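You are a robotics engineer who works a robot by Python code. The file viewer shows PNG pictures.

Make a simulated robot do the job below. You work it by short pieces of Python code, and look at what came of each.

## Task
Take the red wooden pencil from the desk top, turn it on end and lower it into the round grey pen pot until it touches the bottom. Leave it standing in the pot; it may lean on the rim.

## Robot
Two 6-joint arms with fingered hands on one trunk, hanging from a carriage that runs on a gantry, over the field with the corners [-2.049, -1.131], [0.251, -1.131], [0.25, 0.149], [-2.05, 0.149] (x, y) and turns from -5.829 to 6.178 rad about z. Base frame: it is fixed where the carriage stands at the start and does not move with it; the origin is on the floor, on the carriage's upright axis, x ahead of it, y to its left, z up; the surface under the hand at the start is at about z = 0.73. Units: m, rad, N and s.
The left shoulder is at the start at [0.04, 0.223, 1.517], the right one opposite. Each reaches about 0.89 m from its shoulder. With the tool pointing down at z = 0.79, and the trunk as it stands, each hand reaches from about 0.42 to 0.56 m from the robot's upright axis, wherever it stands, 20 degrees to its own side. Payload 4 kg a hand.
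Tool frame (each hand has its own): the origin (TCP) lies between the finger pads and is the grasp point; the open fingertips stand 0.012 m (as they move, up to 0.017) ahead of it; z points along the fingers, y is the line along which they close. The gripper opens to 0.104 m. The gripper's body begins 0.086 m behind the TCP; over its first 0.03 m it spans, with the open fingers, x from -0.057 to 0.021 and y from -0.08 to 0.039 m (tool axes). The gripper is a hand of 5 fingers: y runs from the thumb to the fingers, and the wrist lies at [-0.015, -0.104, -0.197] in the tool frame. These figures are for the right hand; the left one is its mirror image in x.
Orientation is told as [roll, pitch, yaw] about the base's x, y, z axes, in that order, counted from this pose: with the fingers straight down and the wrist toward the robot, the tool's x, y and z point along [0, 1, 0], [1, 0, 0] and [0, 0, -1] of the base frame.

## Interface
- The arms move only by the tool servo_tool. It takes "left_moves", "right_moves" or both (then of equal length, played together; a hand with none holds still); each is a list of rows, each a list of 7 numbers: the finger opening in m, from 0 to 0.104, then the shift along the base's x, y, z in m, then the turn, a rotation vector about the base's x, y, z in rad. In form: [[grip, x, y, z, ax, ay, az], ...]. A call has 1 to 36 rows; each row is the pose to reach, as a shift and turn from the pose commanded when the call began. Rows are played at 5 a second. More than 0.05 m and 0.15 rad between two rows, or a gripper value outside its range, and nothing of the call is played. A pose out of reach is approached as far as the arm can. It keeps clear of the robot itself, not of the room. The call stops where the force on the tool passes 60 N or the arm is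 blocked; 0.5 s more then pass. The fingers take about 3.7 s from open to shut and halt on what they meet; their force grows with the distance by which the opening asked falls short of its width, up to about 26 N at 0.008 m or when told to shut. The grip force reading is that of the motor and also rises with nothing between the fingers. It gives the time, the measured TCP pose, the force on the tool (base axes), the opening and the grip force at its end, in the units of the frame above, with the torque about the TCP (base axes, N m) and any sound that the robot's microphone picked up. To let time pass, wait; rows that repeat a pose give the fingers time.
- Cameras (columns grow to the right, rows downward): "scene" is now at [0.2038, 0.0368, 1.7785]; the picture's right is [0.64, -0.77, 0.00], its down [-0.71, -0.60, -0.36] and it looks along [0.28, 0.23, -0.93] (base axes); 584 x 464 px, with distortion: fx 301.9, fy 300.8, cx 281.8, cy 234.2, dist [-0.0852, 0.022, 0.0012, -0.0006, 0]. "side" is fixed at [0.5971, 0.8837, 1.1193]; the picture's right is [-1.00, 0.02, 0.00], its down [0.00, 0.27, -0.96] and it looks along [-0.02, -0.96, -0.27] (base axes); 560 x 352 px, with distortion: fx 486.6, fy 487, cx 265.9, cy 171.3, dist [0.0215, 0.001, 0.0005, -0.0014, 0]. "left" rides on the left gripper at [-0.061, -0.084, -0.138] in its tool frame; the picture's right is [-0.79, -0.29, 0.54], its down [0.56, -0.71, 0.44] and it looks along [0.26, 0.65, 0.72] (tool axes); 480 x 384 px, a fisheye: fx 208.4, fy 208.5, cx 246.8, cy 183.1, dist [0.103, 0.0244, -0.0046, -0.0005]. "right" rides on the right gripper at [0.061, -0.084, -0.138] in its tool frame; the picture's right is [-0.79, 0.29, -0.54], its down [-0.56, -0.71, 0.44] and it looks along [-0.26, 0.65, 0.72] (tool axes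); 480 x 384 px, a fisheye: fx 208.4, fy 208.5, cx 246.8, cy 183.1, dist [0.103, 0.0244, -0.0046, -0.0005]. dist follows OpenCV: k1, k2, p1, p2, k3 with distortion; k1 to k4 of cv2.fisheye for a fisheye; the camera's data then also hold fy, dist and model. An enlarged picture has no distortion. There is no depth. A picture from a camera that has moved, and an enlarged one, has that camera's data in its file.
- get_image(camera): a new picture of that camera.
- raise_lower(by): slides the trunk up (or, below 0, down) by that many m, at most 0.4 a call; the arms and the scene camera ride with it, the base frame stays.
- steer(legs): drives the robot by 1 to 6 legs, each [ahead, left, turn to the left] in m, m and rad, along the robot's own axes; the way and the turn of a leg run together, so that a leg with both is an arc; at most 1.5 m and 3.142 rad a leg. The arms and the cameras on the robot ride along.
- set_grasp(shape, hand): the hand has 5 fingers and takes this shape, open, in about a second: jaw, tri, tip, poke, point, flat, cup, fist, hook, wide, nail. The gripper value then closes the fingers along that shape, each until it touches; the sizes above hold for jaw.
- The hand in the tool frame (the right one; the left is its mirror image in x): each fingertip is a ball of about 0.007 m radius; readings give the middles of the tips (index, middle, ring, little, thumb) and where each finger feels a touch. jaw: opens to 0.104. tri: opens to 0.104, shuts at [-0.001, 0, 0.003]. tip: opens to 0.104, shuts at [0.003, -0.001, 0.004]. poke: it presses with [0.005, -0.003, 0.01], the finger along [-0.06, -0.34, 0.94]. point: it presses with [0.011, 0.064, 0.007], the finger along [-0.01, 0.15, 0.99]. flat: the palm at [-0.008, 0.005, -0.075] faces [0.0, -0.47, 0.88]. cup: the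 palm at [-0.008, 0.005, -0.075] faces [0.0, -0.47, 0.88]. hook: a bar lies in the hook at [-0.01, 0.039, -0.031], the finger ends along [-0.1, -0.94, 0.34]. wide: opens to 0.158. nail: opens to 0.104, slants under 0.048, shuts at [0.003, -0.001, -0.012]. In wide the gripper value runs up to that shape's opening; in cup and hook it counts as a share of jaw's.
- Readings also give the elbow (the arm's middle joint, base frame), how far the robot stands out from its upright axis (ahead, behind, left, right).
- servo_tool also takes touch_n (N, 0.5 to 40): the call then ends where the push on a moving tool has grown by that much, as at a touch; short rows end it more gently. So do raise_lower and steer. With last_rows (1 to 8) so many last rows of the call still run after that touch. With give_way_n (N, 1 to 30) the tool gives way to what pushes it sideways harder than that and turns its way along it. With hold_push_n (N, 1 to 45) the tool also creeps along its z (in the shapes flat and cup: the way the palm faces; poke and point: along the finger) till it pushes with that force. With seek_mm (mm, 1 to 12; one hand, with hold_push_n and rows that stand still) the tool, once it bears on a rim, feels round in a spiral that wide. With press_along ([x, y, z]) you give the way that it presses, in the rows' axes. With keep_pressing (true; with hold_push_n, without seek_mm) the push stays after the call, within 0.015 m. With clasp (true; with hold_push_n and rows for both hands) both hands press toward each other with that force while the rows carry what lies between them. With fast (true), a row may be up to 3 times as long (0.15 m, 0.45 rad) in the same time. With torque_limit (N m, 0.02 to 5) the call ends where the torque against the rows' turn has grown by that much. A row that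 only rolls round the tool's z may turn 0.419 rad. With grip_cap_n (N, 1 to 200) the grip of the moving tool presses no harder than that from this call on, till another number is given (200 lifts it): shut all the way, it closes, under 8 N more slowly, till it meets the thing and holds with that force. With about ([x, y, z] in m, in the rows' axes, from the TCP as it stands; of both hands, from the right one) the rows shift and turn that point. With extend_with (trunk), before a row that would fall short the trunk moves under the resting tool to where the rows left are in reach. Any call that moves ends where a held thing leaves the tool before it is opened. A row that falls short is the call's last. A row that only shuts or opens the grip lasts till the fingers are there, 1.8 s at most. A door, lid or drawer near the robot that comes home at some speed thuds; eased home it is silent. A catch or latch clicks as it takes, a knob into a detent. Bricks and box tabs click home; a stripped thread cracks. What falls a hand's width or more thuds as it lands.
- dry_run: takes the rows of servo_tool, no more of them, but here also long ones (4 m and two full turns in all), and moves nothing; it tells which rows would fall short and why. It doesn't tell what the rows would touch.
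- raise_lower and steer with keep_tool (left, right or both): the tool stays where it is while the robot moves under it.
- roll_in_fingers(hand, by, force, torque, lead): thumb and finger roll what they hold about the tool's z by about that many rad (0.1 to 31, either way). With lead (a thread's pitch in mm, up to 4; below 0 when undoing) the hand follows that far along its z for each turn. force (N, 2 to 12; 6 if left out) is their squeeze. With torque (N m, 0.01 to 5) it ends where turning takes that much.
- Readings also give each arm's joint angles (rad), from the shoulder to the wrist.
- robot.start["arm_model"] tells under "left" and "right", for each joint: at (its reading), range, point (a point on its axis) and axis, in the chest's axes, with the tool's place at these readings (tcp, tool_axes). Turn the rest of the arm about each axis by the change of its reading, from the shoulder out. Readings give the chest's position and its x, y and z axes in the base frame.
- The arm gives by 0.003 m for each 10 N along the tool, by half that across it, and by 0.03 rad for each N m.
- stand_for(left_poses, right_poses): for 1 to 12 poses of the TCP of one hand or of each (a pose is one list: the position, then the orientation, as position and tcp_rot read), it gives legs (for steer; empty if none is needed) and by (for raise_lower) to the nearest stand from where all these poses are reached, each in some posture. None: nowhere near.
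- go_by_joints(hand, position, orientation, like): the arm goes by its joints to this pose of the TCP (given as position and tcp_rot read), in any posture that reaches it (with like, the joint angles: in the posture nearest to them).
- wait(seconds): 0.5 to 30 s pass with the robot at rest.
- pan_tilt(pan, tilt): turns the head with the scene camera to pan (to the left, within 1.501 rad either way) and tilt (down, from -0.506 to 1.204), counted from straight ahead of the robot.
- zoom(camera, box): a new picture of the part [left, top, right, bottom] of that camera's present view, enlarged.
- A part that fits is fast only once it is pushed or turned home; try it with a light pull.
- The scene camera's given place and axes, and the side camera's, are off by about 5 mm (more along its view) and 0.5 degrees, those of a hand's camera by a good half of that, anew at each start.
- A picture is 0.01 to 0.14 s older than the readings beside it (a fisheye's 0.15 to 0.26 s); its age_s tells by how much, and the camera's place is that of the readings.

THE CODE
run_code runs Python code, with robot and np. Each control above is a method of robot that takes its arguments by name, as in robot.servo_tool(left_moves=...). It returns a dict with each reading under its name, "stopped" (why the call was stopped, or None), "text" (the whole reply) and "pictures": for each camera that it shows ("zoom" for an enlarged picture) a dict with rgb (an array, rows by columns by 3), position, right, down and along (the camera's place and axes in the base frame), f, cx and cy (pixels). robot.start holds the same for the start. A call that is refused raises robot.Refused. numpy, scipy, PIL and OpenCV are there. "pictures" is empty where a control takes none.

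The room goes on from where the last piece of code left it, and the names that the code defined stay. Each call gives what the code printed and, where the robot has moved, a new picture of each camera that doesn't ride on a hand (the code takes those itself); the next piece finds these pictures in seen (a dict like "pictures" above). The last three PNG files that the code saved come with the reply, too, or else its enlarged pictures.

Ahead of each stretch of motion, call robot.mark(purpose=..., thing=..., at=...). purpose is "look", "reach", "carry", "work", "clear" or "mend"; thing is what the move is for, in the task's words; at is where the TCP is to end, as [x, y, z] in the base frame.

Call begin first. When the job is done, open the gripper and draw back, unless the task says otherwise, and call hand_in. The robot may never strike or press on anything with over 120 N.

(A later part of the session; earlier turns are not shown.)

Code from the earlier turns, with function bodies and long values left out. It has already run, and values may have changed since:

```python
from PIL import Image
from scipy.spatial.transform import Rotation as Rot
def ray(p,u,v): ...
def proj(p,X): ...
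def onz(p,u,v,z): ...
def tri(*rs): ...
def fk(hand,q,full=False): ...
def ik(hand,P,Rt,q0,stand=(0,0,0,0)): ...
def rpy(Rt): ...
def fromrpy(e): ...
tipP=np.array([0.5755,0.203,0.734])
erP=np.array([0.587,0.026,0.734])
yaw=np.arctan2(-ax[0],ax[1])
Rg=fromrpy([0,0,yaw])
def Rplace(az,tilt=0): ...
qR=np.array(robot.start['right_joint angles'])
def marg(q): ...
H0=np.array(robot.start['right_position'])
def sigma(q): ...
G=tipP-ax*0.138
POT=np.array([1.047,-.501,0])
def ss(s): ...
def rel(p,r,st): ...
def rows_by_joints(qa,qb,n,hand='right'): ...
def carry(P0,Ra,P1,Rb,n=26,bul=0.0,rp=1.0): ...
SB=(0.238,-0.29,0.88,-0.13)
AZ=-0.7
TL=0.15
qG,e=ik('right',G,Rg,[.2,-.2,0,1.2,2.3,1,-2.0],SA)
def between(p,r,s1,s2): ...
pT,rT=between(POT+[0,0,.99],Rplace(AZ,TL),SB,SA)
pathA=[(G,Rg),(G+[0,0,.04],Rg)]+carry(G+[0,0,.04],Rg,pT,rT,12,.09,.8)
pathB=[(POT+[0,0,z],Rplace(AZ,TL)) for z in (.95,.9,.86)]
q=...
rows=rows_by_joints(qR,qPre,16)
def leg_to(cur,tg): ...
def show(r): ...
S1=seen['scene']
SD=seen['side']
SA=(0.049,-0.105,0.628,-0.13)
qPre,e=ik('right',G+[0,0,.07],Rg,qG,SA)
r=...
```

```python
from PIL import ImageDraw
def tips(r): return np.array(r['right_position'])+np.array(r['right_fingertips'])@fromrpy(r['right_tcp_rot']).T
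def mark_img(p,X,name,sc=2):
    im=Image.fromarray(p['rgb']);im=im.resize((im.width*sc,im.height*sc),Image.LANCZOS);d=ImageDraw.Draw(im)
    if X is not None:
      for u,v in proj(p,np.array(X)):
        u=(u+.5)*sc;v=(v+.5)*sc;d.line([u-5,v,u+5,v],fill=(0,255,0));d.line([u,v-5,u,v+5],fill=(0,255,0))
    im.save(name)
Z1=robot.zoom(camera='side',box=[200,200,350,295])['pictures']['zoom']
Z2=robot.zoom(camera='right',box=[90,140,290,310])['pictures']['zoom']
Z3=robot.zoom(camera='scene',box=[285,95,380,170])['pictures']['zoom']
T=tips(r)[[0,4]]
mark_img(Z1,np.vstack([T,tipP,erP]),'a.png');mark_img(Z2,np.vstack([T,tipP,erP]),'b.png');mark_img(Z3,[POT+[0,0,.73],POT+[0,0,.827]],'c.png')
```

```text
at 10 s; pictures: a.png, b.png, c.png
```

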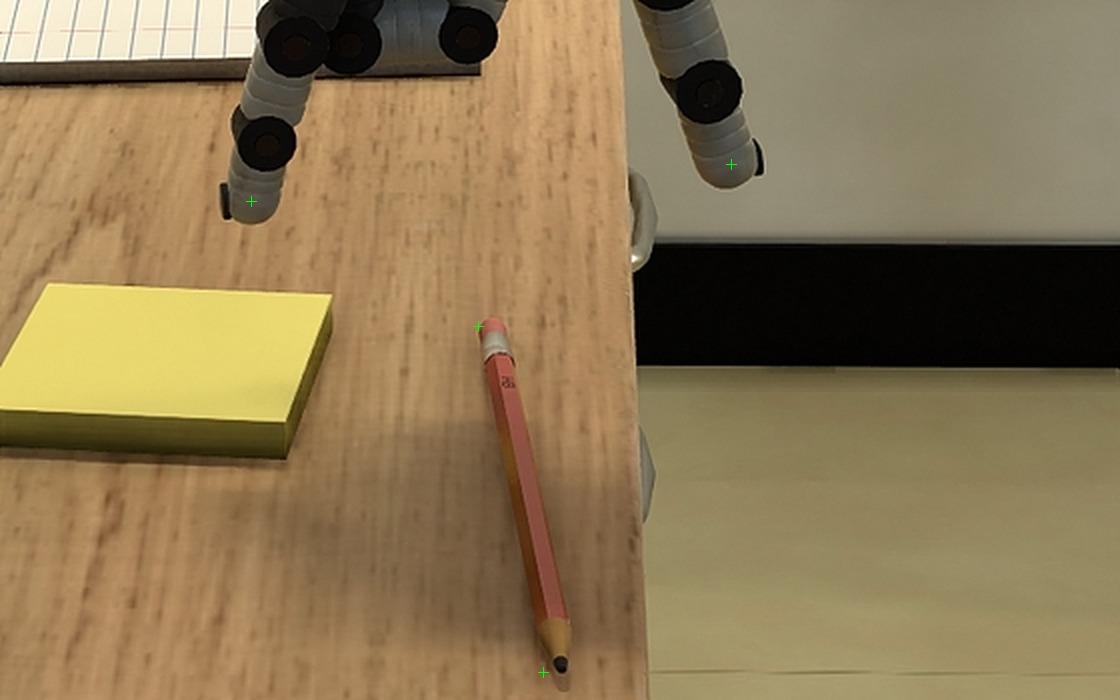

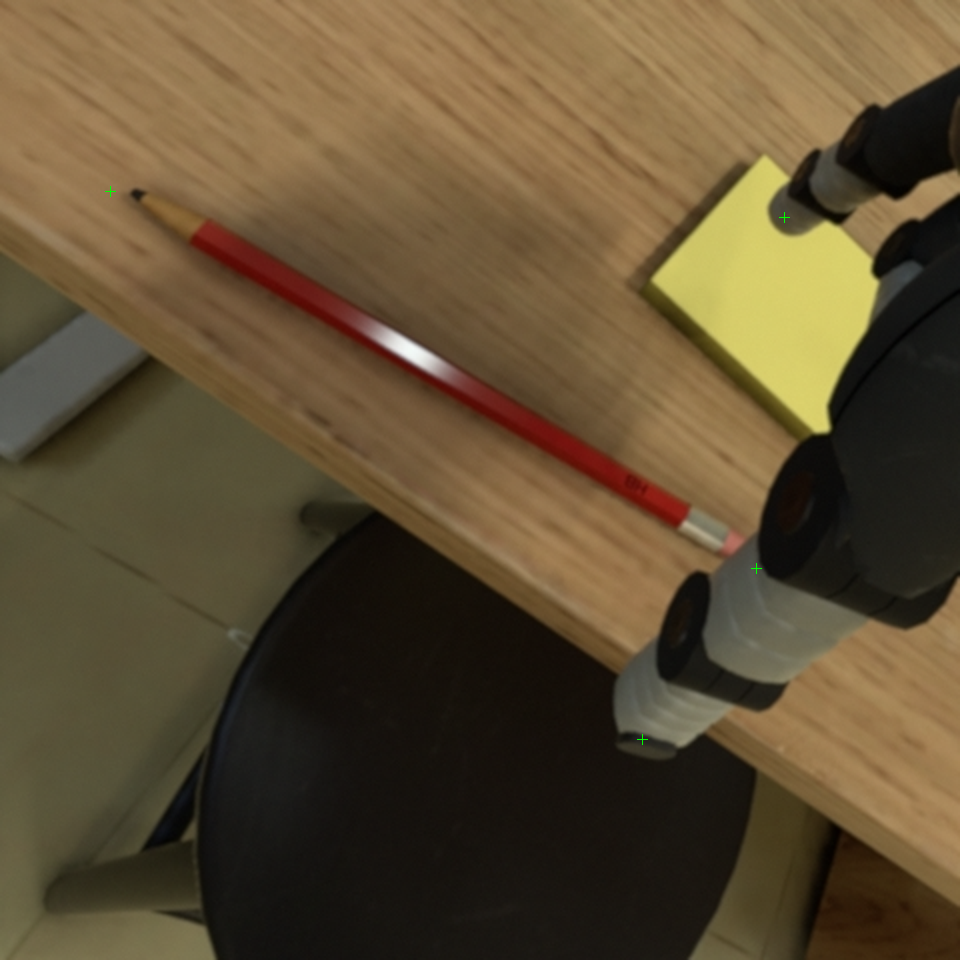

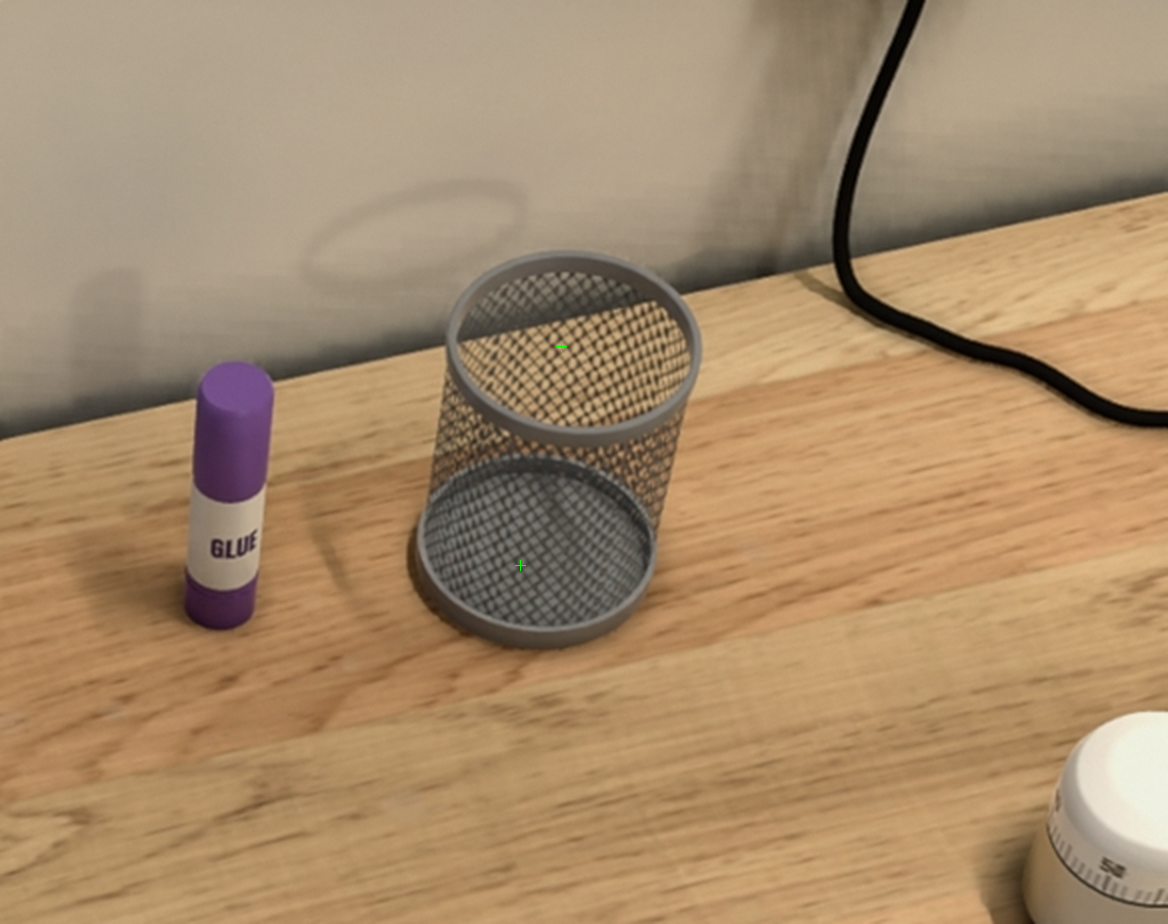

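```python
tipP=np.array([0.5717,0.2018,0.734]);erP=np.array([0.5839,0.0265,0.734]);ax=(tipP-erP)/np.linalg.norm(tipP-erP)
GP=tipP-ax*0.135;G=GP-ax*0.004;print(G)
def rowto(r,g,p,Rt=None):
    rv=np.zeros(3) if Rt is None else Rot.from_matrix(Rt@fromrpy(r['right_tcp_rot']).T).as_rotvec()
    return [float(x) for x in (g,*(np.array(p)-r['right_position']),*rv)]
p0=np.array(r['right_position']);p1=np.array([G[0],G[1],0.743]);n=15
rows=[rowto(r,0.099+(0.019-0.099)*min(1,i/14),p0+(p1-p0)*ss(i/n)) for i in range(1,n+1)]
robot.mark(purpose='reach',thing='red wooden pencil',at=[float(G[0]),float(G[1]),0.73])
r=robot.servo_tool(right_moves=rows);show(r);print(tips(r))
Z1=robot.zoom(camera='side',box=[220,215,320,295])['pictures']['zoom']
Z2=robot.zoom(camera='right',box=[130,150,290,290])['pictures']['zoom']
T=tips(r)[[0,4]]
mark_img(Z1,np.vstack([T,GP]),'a.png');mark_img(Z2,np.vstack([T,GP]),'b.png')
```

```text
[0.5814 0.0631 0.734 ]
stopped None
clock 13.6
right_position [0.5804, 0.0637, 0.7441]
right_tcp_rot [0.003, 0.001, 0.069]
right_ft_force [0.2, -0.1, 0.1]
right_moment [-0.02, -0.01, 0.0]
right_gripper_width 0.0194
right_gripper_force 0.1
right_fingertips [[0.0076, 0.0128, -0.0125], [-0.0097, -0.0039, -0.0484], [-0.0258, -0.0071, -0.056], [-0.0414, -0.0103, -0.0632], [0.0012, -0.0179, -0.0137]]
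right_joint angles [0.213, -0.072, 0.0, 1.157, 2.616, 0.864, -2.344]
robot x, y, heading [0.048, -0.1044, 0.628]
chest position [0.0505, -0.1065, 1.3875]
left_position [0.2567, 0.4817, 0.8397]
[]
[[0.5927 0.0721 0.7566]
 [0.5772 0.0536 0.7925]
 [0.5752 0.0373 0.8   ]
 [0.5731 0.0215 0.8072]
 [0.5625 0.0636 0.7578]]
at 14 s; pictures: scene, side, a.png, b.png
```

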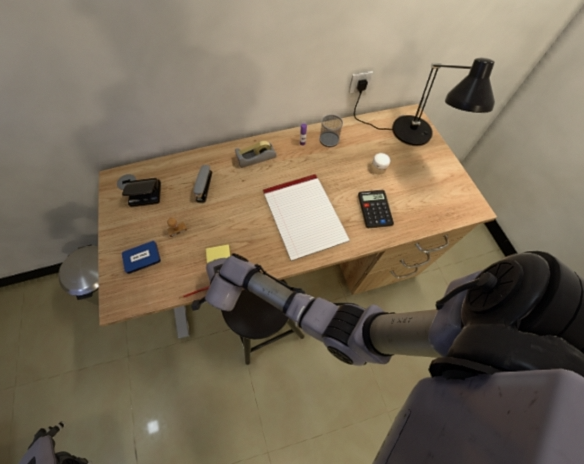

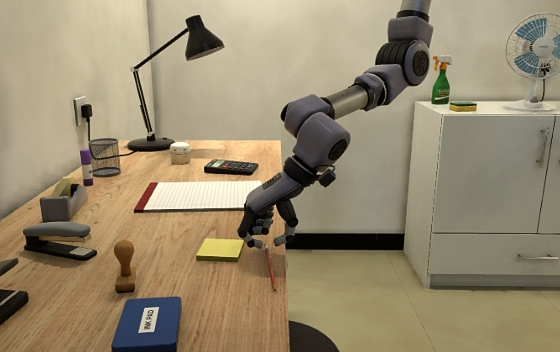

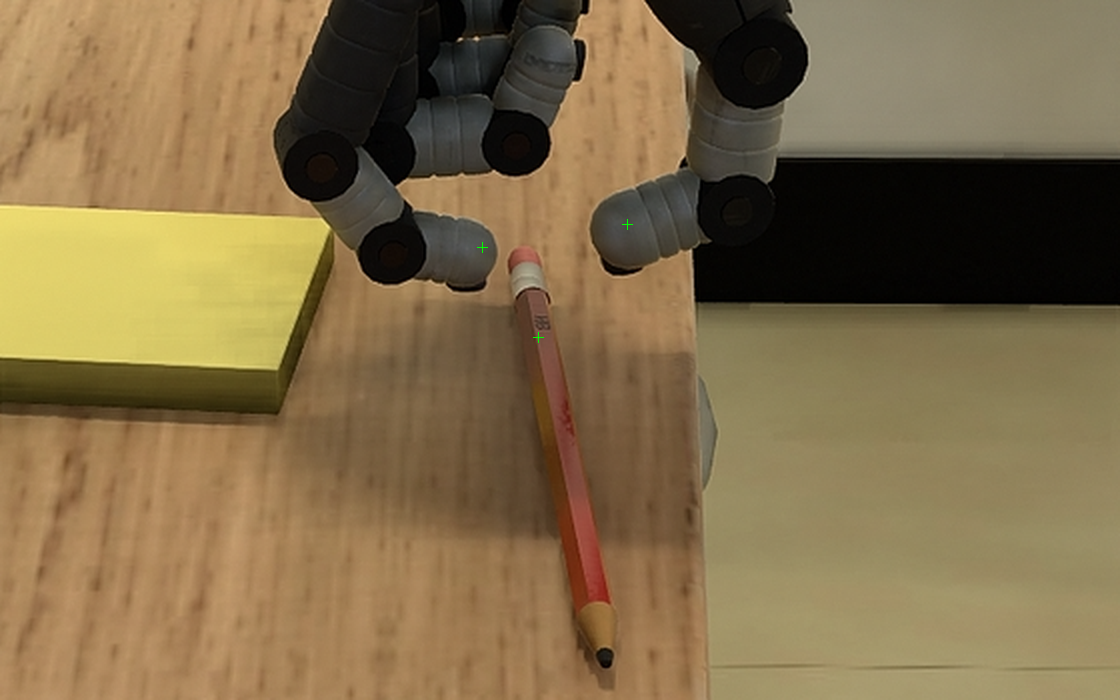

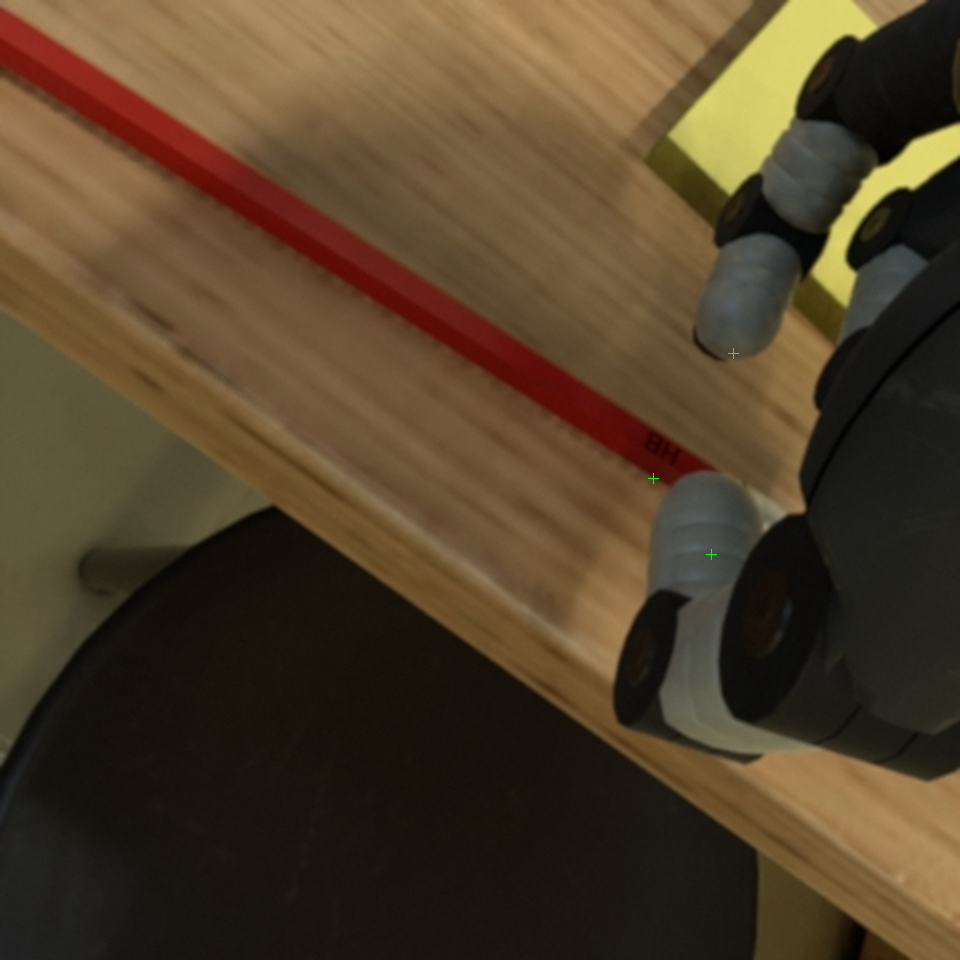

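```python
r=robot.servo_tool(right_moves=[[.019,.0015,0,-.005,0,0,0],[.019,.0028,0,-.010,0,0,0],[.019,.003,0,-.014,0,0,0]],touch_n=3);show(r);print(tips(r)[[0,4]])
r=robot.servo_tool(right_moves=[[.019,0,0,0,0,0,0]]*4,hold_push_n=3);show(r);print(tips(r)[[0,4]])
Z1=robot.zoom(camera='side',box=[220,215,320,295])['pictures']['zoom']
Z2=robot.zoom(camera='right',box=[130,150,290,290])['pictures']['zoom']
mark_img(Z1,None,'a.png');mark_img(Z2,None,'b.png');print(r['text'])
```

```text
stopped None
clock 14.5
right_position [0.5844, 0.0626, 0.7296]
right_tcp_rot [0.003, 0.001, 0.069]
right_ft_force [0.4, 0.6, 0.3]
right_moment [-0.01, 0.0, 0.05]
right_gripper_width 0.0199
right_gripper_force 0.0
right_fingertips [[0.0071, 0.0162, -0.012], [-0.0109, -0.0034, -0.0471], [-0.0262, -0.0072, -0.0555], [-0.0412, -0.0099, -0.061], [0.0003, -0.0178, -0.0135]]
right_joint angles [0.244, -0.065, 0.0, 1.072, 2.599, 0.817, -2.309]
robot x, y, heading [0.048, -0.1044, 0.628]
chest position [0.0505, -0.1065, 1.3875]
left_position [0.2568, 0.4817, 0.8397]
[]
[[0.6001 0.0708 0.7416]
 [0.5666 0.0616 0.7431]]
stopped None
clock 15.6
right_position [0.5842, 0.0637, 0.7245]
right_tcp_rot [0.003, 0.001, 0.069]
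right_ft_force [-0.1, 0.2, 1.0]
right_moment [0.05, 0.01, -0.02]
right_gripper_width 0.02
right_gripper_force 0.1
right_fingertips [[0.0071, 0.0162, -0.012], [-0.0109, -0.0034, -0.0471], [-0.0262, -0.0072, -0.0555], [-0.0412, -0.0099, -0.061], [0.0, -0.0172, -0.013]]
right_joint angles [0.253, -0.065, 0.0, 1.044, 2.59, 0.801, -2.293]
robot x, y, heading [0.048, -0.1044, 0.628]
chest position [0.0505, -0.1065, 1.3875]
left_position [0.2568, 0.4816, 0.8397]
['right_touch: [[0.0072, 0.0165, -0.0052], -, -, -, [0.0052, -0.0129, -0.0046]]']
[[0.5999 0.0719 0.7365]
 [0.5671 0.0625 0.7375]]
clock: 15.6
left_position: [0.2568, 0.4816, 0.8397]
left_tcp_rot: [0.0, 0.0, 0.628]
left_ft_force: [0.4, -0.7, 0.0]
left_mean force: [-0.11, 0.18, -0.2]
left_moment: [0.05, -0.01, -0.02]
left_gripper_width: 0.1037
left_gripper_force: 0.1
left_shape: jaw
left_fingertips: [[-0.0107, 0.0578, 0.0035], [0.0094, 0.0586, 0.0039], [0.031, 0.0592, 0.0006], [0.0552, 0.0551, -0.0179], [0.0, -0.0584, 0.0017]]
left_joint angles: [0.086, 0.216, 0.0, 1.524, 0.223, -0.963, -0.012]
left_elbow: [-0.0431, 0.1921, 1.0542]
right_position: [0.5842, 0.0637, 0.7245]
right_tcp_rot: [0.003, 0.001, 0.069]
right_ft_force: [-0.1, 0.2, 1.0]
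right_mean force: [0.11, 0.03, -0.02]
right_moment: [0.05, 0.01, -0.02]
right_gripper_width: 0.02
right_gripper_force: 0.1
right_shape: nail
right_fingertips: [[0.0071, 0.0162, -0.012], [-0.0109, -0.0034, -0.0471], [-0.0262, -0.0072, -0.0555], [-0.0412, -0.0099, -0.061], [0.0, -0.0172, -0.013]]
right_touch: [[0.0072, 0.0165, -0.0052], -, -, -, [0.0052, -0.0129, -0.0046]]
right_joint angles: [0.253, -0.065, 0.0, 1.044, 2.59, 0.801, -2.293]
right_elbow: [0.2917, -0.1787, 1.0632]
right joints allow a turn about the tool's z of: [0.698, -0.175]
trunk travel left (down, up): [-0.56, 0.24]
robot x, y, heading: [0.048, -0.1044, 0.628]
stands out: [0.591, 0.094, 0.417, 0.282]
chest position: [0.0505, -0.1065, 1.3875]
chest axes: [[0.8092, 0.5876, 0.0], [-0.5876, 0.8092, 0.0], [0.0, 0.0, 1.0]]
head pan, tilt: [-0.948, 1.1]
at 16 s; pictures: scene, side, a.png, b.png
```

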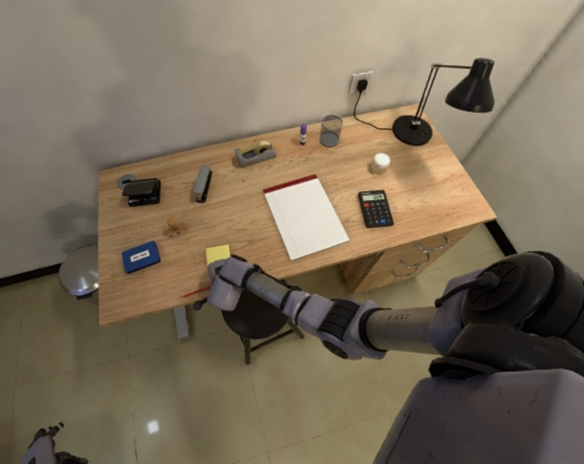

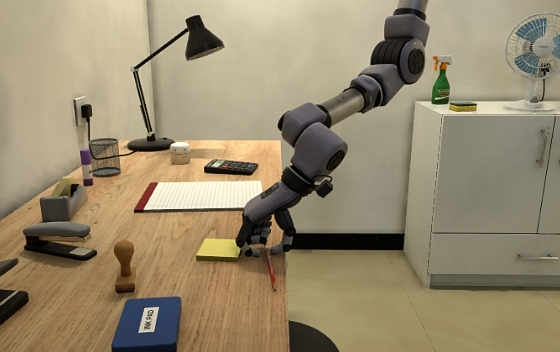

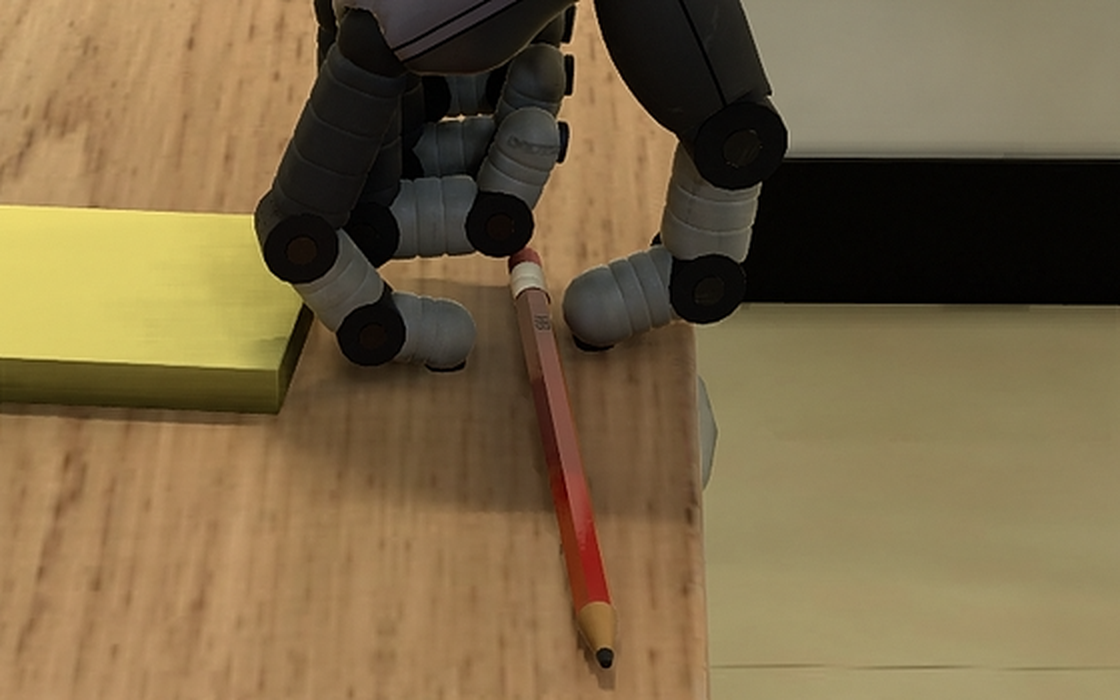

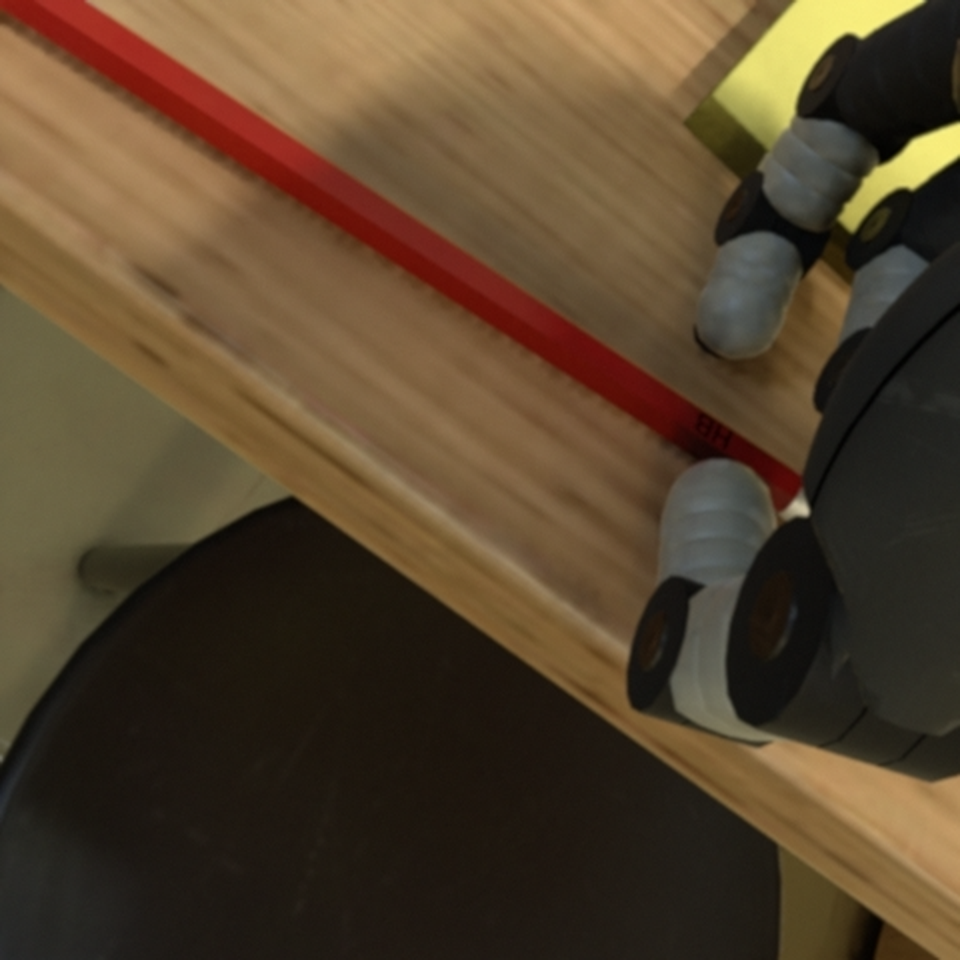

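```python
r=robot.servo_tool(right_moves=[[.019,-.0015,0,0,0,0,0]]+[[0,-.0015,0,0,0,0,0]]*3,hold_push_n=3,grip_cap_n=5);show(r);print(tips(r)[[0,4]])
Z1=robot.zoom(camera='side',box=[220,215,320,295])['pictures']['zoom']
Z2=robot.zoom(camera='right',box=[130,150,290,290])['pictures']['zoom']
mark_img(Z1,None,'a.png');mark_img(Z2,None,'b.png')
```

```text
stopped None
clock 17.9
right_position [0.5823, 0.0635, 0.7238]
right_tcp_rot [0.003, 0.001, 0.069]
right_ft_force [-0.3, -0.8, 3.1]
right_moment [0.02, 0.04, -0.01]
right_gripper_width 0.0044
right_gripper_force 5.8
right_fingertips [[0.0055, 0.0061, -0.0132], [-0.0098, -0.0034, -0.0561], [-0.0276, -0.0065, -0.063], [-0.0419, -0.0092, -0.0674], [0.0002, -0.0104, -0.0141]]
right_joint angles [0.25, -0.068, 0.0, 1.047, 2.587, 0.801, -2.292]
robot x, y, heading [0.048, -0.1044, 0.628]
chest position [0.0505, -0.1065, 1.3875]
left_position [0.2569, 0.4817, 0.8397]
['right_touch: [[0.0061, 0.0018, -0.0106], -, -, -, [0.0013, -0.0057, -0.0102]]']
[[0.588  0.0694 0.737 ]
 [0.5719 0.0629 0.7379]]
at 18 s; pictures: scene, side, a.png, b.png
```

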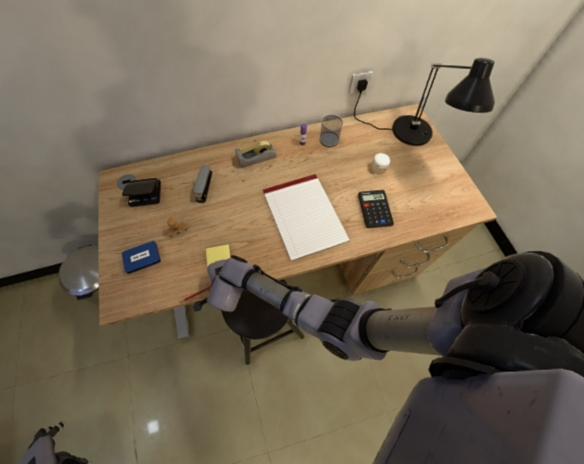

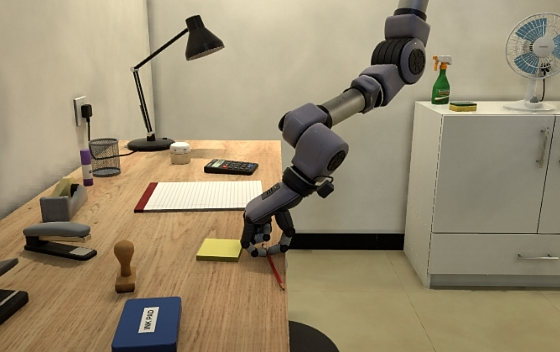

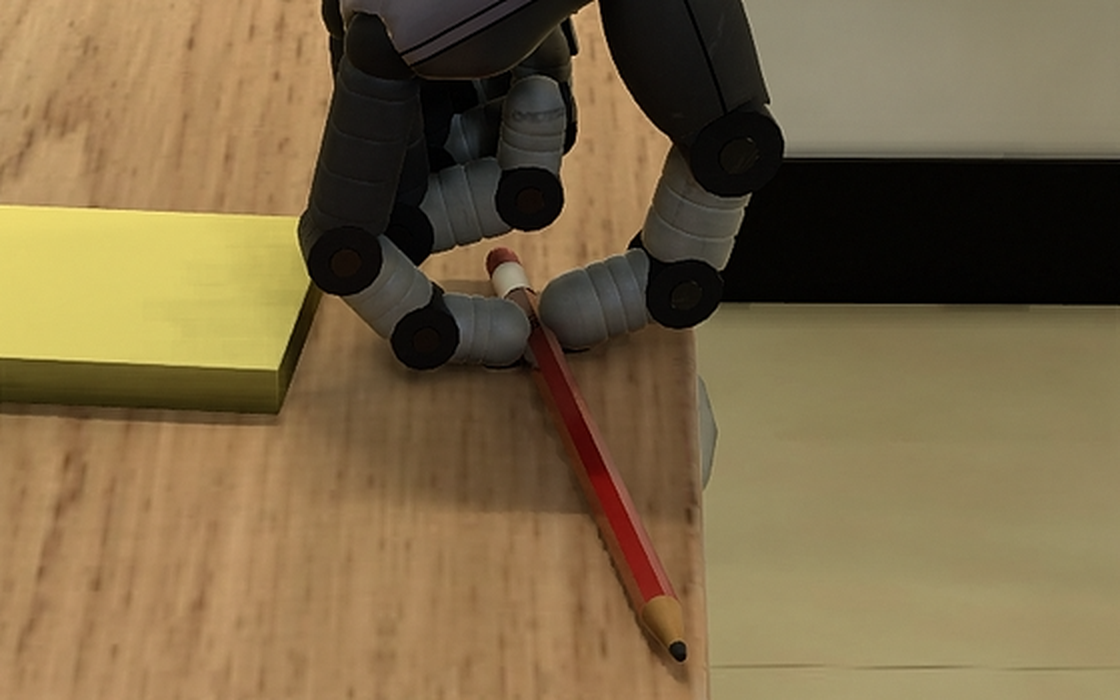

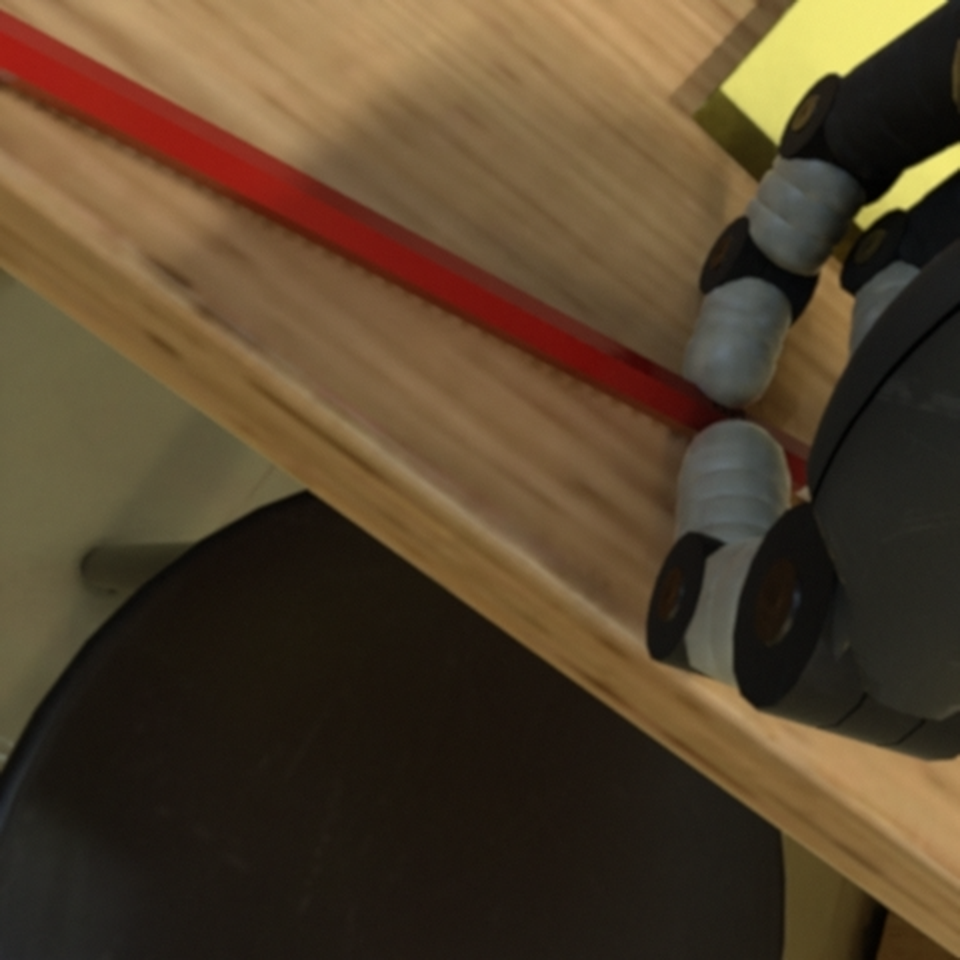

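```python
robot.mark(purpose='carry',thing='red wooden pencil',at=[1.055,-0.51,0.87])
r=robot.servo_tool(right_moves=[[0,dx,0,.008*(i+1),0,0,0] for i,dx in enumerate((0,0,.002,.005))]);show(r);print(tips(r)[[0,4]])
Z1=robot.zoom(camera='side',box=[220,205,330,295])['pictures']['zoom']
Z2=robot.zoom(camera='right',box=[60,100,290,290])['pictures']['zoom']
mark_img(Z1,None,'a.png');mark_img(Z2,None,'b.png')
```

```text
stopped None
clock 19.4
right_position [0.5884, 0.0636, 0.7543]
right_tcp_rot [0.003, 0.001, 0.069]
right_ft_force [0.2, 0.8, 0.1]
right_moment [-0.04, -0.01, 0.02]
right_gripper_width 0.0029
right_gripper_force 4.8
right_fingertips [[0.0055, 0.0064, -0.0124], [-0.0106, -0.0028, -0.0572], [-0.0272, -0.0057, -0.0638], [-0.0431, -0.0086, -0.0686], [-0.0005, -0.0093, -0.014]]
right_joint angles [0.218, -0.065, 0.0, 1.187, 2.639, 0.894, -2.368]
robot x, y, heading [0.048, -0.1044, 0.628]
chest position [0.0505, -0.1065, 1.3875]
left_position [0.2567, 0.4818, 0.8398]
['right_touch: [[0.0026, 0.0012, -0.0081], -, -, -, [0.0024, -0.005, -0.0083]]']
[[0.5944 0.0695 0.7667]
 [0.5792 0.0624 0.7683]]
at 19 s; pictures: scene, side, a.png, b.png
```

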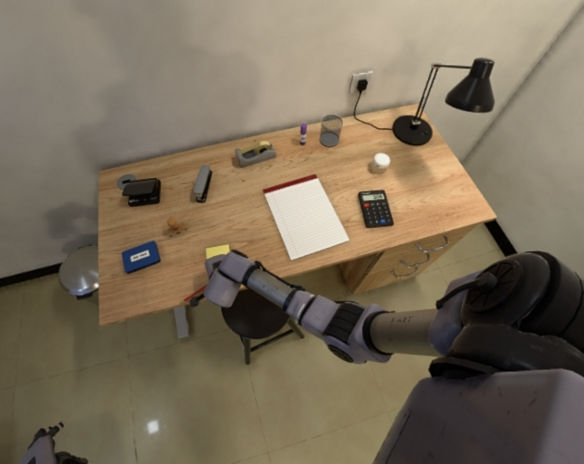

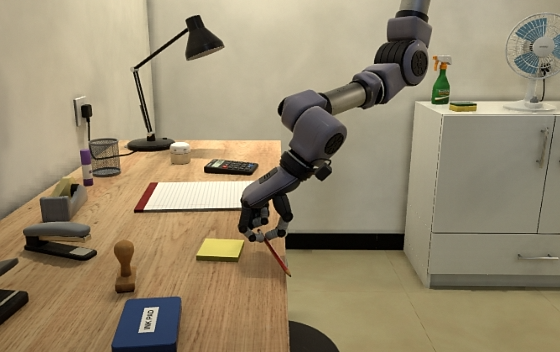

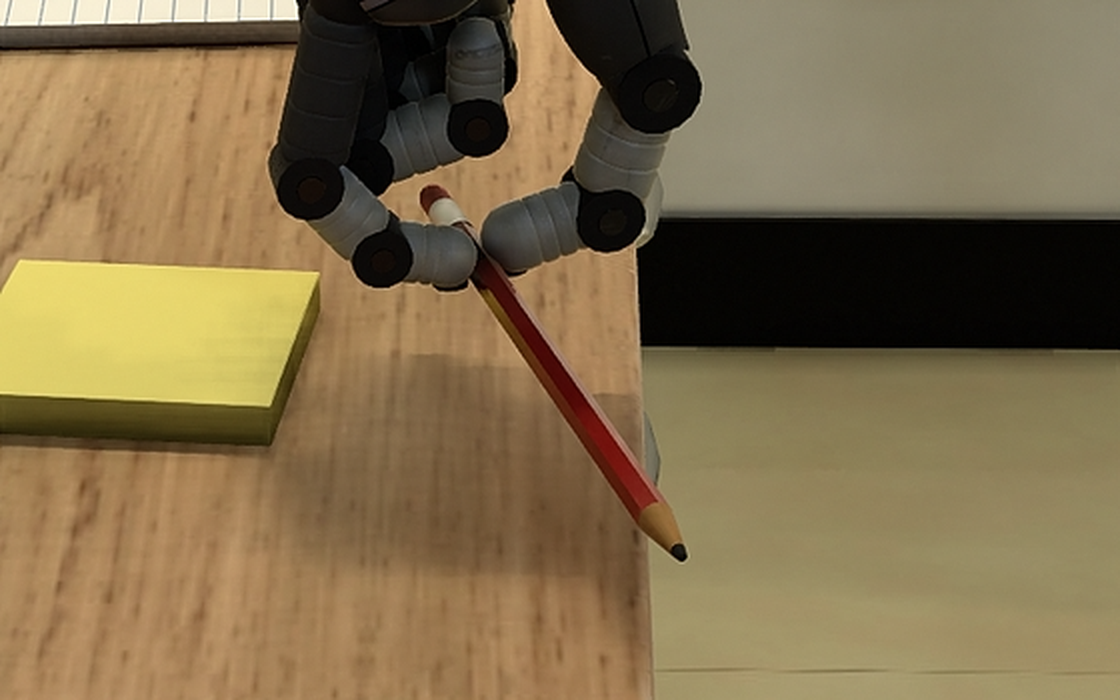

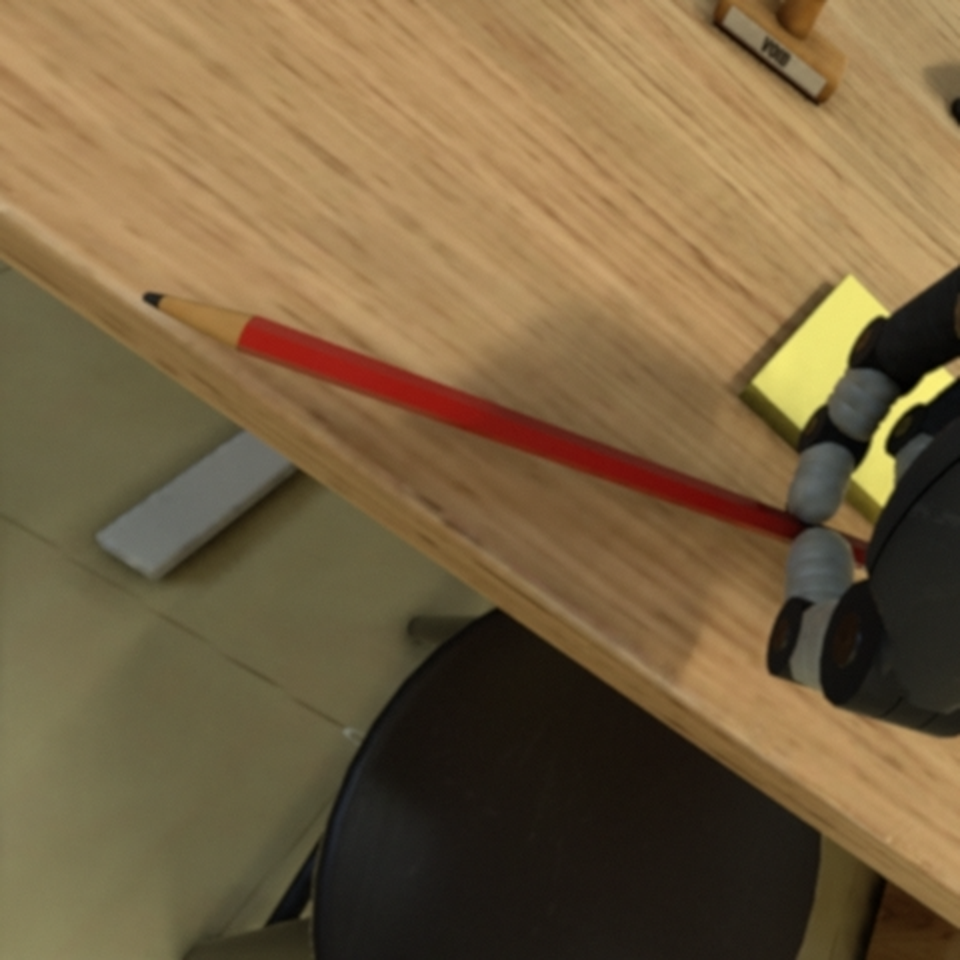

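```python
X,e=tri(ray(Z1,683/2,557/2),ray(Z2,143/2,297/2));print(X,e)
Rt=fromrpy(r['right_tcp_rot']);pc=np.array(r['right_position'])
tipT=Rt.T@(X-pc);gT=np.array([0.0025,-0.002,-0.008]);dT=(tipT-gT);L=np.linalg.norm(dT);dT/=L;print(tipT,dT,L)
def align(a,b):
    c=np.cross(a,b);return Rot.from_rotvec(c/np.linalg.norm(c)*np.arctan2(np.linalg.norm(c),a@b)).as_matrix()
def Rpl(az,lean,laz):
    d=np.array([-np.sin(lean)*np.cos(laz),-np.sin(lean)*np.sin(laz),-np.cos(lean)])
    Rb=Rplace(az,0);return align(Rb@dT,d)@Rb
qc=np.array(r['right_joint angles'])
for st in [(0.238,-0.29,0.88,-0.13),(0.238,-0.33,0.88,-0.13),(0.238,-0.33,1.0,-0.13),(0.238,-0.27,1.0,-0.13),(0.238,-0.33,1.1,-0.13)]:
  for az in (-.8,-.6,-.4):
    Rp=Rpl(az,.14,az+.5)
    pb=POT+[0,0,.73]-Rp@tipT
    q3,e3=ik('right',pb,Rp,[.1,.6,0,1.1,1.6,.7,-2],st);q4,e4=ik('right',pb+[0,0,.125],Rp,q3,st)
    print(st,az,q3.round(2),round(e3,3),round(sigma(q3),3),q4.round(2),round(e4,3),round(sigma(q4),3),'cam',(pb+Rp@[.061,-.084,-.138]).round(3))
```

```text
[0.55   0.1936 0.755 ] [0.0034, 0.0034]
[ 0.1323 -0.0293 -0.0003] [ 0.9769 -0.2057  0.058 ] 0.13290177048250246
(0.238, -0.29, 0.88, -0.13) -0.8 [ 0.08  0.63  0.    0.85  1.77  0.71 -2.21] 0.0 0.041 [-0.27  1.    0.    1.45  2.44  0.96 -2.56] 0.0 0.095 cam [ 0.915 -0.454  0.817]
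(0.238, -0.29, 0.88, -0.13) -0.6 [-0.01  0.65  0.    0.88  1.52  0.6  -1.97] 0.0 0.034 [-0.4   1.07  0.    1.48  2.32  0.83 -2.37] 0.0 0.088 cam [ 0.909 -0.481  0.817]
(0.238, -0.29, 0.88, -0.13) -0.4 [-0.01  0.63  0.    0.75  0.98  0.59 -1.48] 0.0 0.022 [-0.5   1.11  0.    1.47  2.09  0.71 -2.11] 0.0 0.073 cam [ 0.908 -0.509  0.817]
(0.238, -0.33, 0.88, -0.13) -0.8 [ 0.13  0.59  0.    0.87  1.78  0.73 -2.3 ] 0.0 0.043 [-0.17  0.92  0.    1.46  2.42  0.97 -2.67] 0.0 0.099 cam [ 0.915 -0.454  0.817]
(0.238, -0.33, 0.88, -0.13) -0.6 [ 0.03  0.61  0.    0.92  1.58  0.61 -2.1 ] 0.0 0.037 [-0.3   1.    0.    1.5   2.35  0.82 -2.51] 0.0 0.093 cam [ 0.909 -0.481  0.817]
(0.238, -0.33, 0.88, -0.13) -0.4 [ 0.    0.61  0.    0.85  1.13  0.54 -1.67] 0.0 0.026 [-0.4   1.05  0.    1.5   2.16  0.68 -2.28] 0.0 0.078 cam [ 0.908 -0.509  0.817]
(0.238, -0.33, 1.0, -0.13) -0.8 [-0.05  0.69  0.    0.94  1.95  0.83 -2.25] 0.0 0.053 [-0.42  1.09  0.    1.48  2.53  1.11 -2.44] 0.0 0.088 cam [ 0.915 -0.454  0.817]
(0.238, -0.33, 1.0, -0.13) -0.6 [-0.14  0.71  0.    0.98  1.75  0.71 -2.06] 0.0 0.047 [-0.57  1.16  0.    1.52  2.42  1.   -2.26] 0.0 0.081 cam [ 0.909 -0.481  0.817]
(0.238, -0.33, 1.0, -0.13) -0.4 [-0.19  0.7   0.    0.93  1.38  0.63 -1.72] 0.0 0.034 [-0.69  1.2   0.    1.52  2.22  0.91 -2.03] 0.0 0.071 cam [ 0.908 -0.509  0.817]
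(0.238, -0.27, 1.0, -0.13) -0.8 [-0.12  0.74  0.    0.88  1.91  0.79 -2.11] 0.0 0.047 [-0.59  1.19  0.    1.45  2.55  1.11 -2.24] 0.0 0.077 cam [ 0.915 -0.454  0.817]
(0.238, -0.27, 1.0, -0.13) -0.6 [-0.2   0.74  0.    0.89  1.65  0.7  -1.86] 0.0 0.039 [-0.74  1.24  0.    1.47  2.39  1.02 -2.03] 0.0 0.069 cam [ 0.909 -0.481  0.817]
(0.238, -0.27, 1.0, -0.13) -0.4 [-0.19  0.71  0.    0.75  1.16  0.69 -1.43] 0.0 0.024 [-0.85  1.25  0.    1.45  2.15  0.96 -1.81] 0.0 0.061 cam [ 0.908 -0.509  0.817]
(0.238, -0.33, 1.1, -0.13) -0.8 [-0.19  0.76  0.    0.96  2.06  0.9  -2.18] 0.0 0.059 [-0.65  1.21  0.    1.49  2.64  1.23 -2.22] 0.0 0.074 cam [ 0.915 -0.454  0.817]
(0.238, -0.33, 1.1, -0.13) -0.6 [-0.29  0.76  0.    0.99  1.86  0.8  -1.99] 0.0 0.053 [-0.81  1.27  0.    1.52  2.5   1.15 -2.03] 0.0 0.066 cam [ 0.909 -0.481  0.817]
(0.238, -0.33, 1.1, -0.13) -0.4 [-0.33  0.75  0.    0.94  1.52  0.73 -1.7 ] 0.0 0.04 [-0.94  1.3   0.    1.52  2.29  1.09 -1.83] 0.0 0.058 cam [ 0.908 -0.509  0.817]
at 19 s; pictures: none, as the robot has not moved
```

```python
SB=(0.238,-0.32,1.0,-0.13);AZ=-.75
POT=np.array([1.046,-.504,0])
Rp=Rpl(AZ,.14,AZ+.15)
pTop=POT+[0,0,.858]-Rp@tipT
def fkw(q,st):
    Rz=Rot.from_euler('z',st[2]).as_matrix();p,rr=fk('right',q);return Rz@p+[st[0],st[1],1.516+st[3]],Rz@rr
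q4,e=ik('right',pTop,Rp,[-.42,1.09,0,1.48,2.53,1.11,-2.44],SB);print(q4,e)
for s in np.linspace(0,1,11):
    p,rr=fkw(qc+(q4-qc)*s,SB);print(round(s,1),p.round(3),rpy(rr).round(2),'tip',(p+rr@tipT).round(3))
pS,rS=fkw(qc,SB);q=qc
for p,rr in carry(pS,rS,pTop,Rp,14,0.0,1.0):
    q,e=ik('right',p,rr,q,SB);print(p.round(3),q.round(2),round(e,4),'tip',(p+rr@tipT).round(3))
```

```text
[-0.5355  1.1513  0.      1.5081  2.5109  1.1169 -2.272 ] 2.7142552525233927e-12
0.0 [0.676 0.034 0.753] [0.   0.   0.44] tip [0.593 0.141 0.754]
0.1 [ 0.73  -0.052  0.728] [-0.14 -0.02  0.4 ] tip [0.652 0.058 0.71 ]
0.2 [ 0.78  -0.137  0.718] [-0.28 -0.05  0.38] tip [ 0.707 -0.029  0.68 ]
0.3 [ 0.827 -0.219  0.721] [-0.42 -0.08  0.38] tip [ 0.759 -0.116  0.665]
0.4 [ 0.87  -0.296  0.737] [-0.56 -0.12  0.39] tip [ 0.809 -0.2    0.664]
0.5 [ 0.911 -0.364  0.765] [-0.7  -0.15  0.42] tip [ 0.855 -0.278  0.676]
0.6 [ 0.949 -0.421  0.801] [-0.84 -0.18  0.46] tip [ 0.899 -0.347  0.699]
0.7 [ 0.984 -0.466  0.845] [-0.98 -0.19  0.52] tip [ 0.94  -0.406  0.731]
0.8 [ 1.015 -0.498  0.892] [-1.12 -0.2   0.59] tip [ 0.979 -0.452  0.77 ]
0.9 [ 1.044 -0.515  0.942] [-1.25 -0.2   0.68] tip [ 1.014 -0.485  0.813]
1.0 [ 1.068 -0.519  0.991] [-1.37 -0.18  0.77] tip [ 1.046 -0.504  0.858]
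[0.681 0.026 0.786] [ 0.18 -0.06  0.    1.35  2.67  1.   -2.44] 0.0 tip [0.598 0.133 0.784]
[0.697 0.003 0.816] [ 0.13 -0.03  0.    1.5   2.69  1.11 -2.52] 0.0 tip [0.614 0.109 0.807]
[ 0.722 -0.032  0.844] [ 0.09  0.04  0.    1.64  2.7   1.21 -2.6 ] 0.0 tip [0.638 0.073 0.823]
[ 0.754 -0.076  0.87 ] [ 0.05  0.13  0.    1.76  2.71  1.3  -2.66] 0.0 tip [0.671 0.025 0.834]
[ 0.79  -0.127  0.893] [-0.    0.26  0.    1.85  2.73  1.36 -2.71] 0.0 tip [ 0.71  -0.032  0.84 ]
[ 0.83  -0.184  0.913] [-0.06  0.43  0.    1.91  2.77  1.4  -2.72] 0.0 tip [ 0.754 -0.096  0.844]
[ 0.872 -0.243  0.931] [-0.14  0.61  0.    1.94  2.79  1.4  -2.69] 0.0 tip [ 0.802 -0.165  0.846]
[ 0.914 -0.302  0.947] [-0.23  0.8   0.    1.92  2.81  1.37 -2.62] 0.0 tip [ 0.851 -0.235  0.847]
[ 0.954 -0.358  0.961] [-0.33  0.96  0.    1.87  2.79  1.33 -2.53] 0.0 tip [ 0.9   -0.303  0.849]
[ 0.991 -0.41   0.971] [-0.43  1.07  0.    1.79  2.75  1.28 -2.44] 0.0 tip [ 0.946 -0.367  0.851]
[ 1.022 -0.454  0.98 ] [-0.5   1.14  0.    1.7   2.68  1.22 -2.36] 0.0 tip [ 0.986 -0.422  0.853]
[ 1.047 -0.489  0.986] [-0.53  1.16  0.    1.61  2.6   1.17 -2.31] 0.0 tip [ 1.018 -0.466  0.856]
[ 1.063 -0.511  0.99 ] [-0.54  1.15  0.    1.54  2.54  1.13 -2.28] 0.0 tip [ 1.039 -0.494  0.857]
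[ 1.068 -0.519  0.991] [-0.54  1.15  0.    1.51  2.51  1.12 -2.27] 0.0 tip [ 1.046 -0.504  0.858]
at 19 s; pictures: none, as the robot has not moved
```

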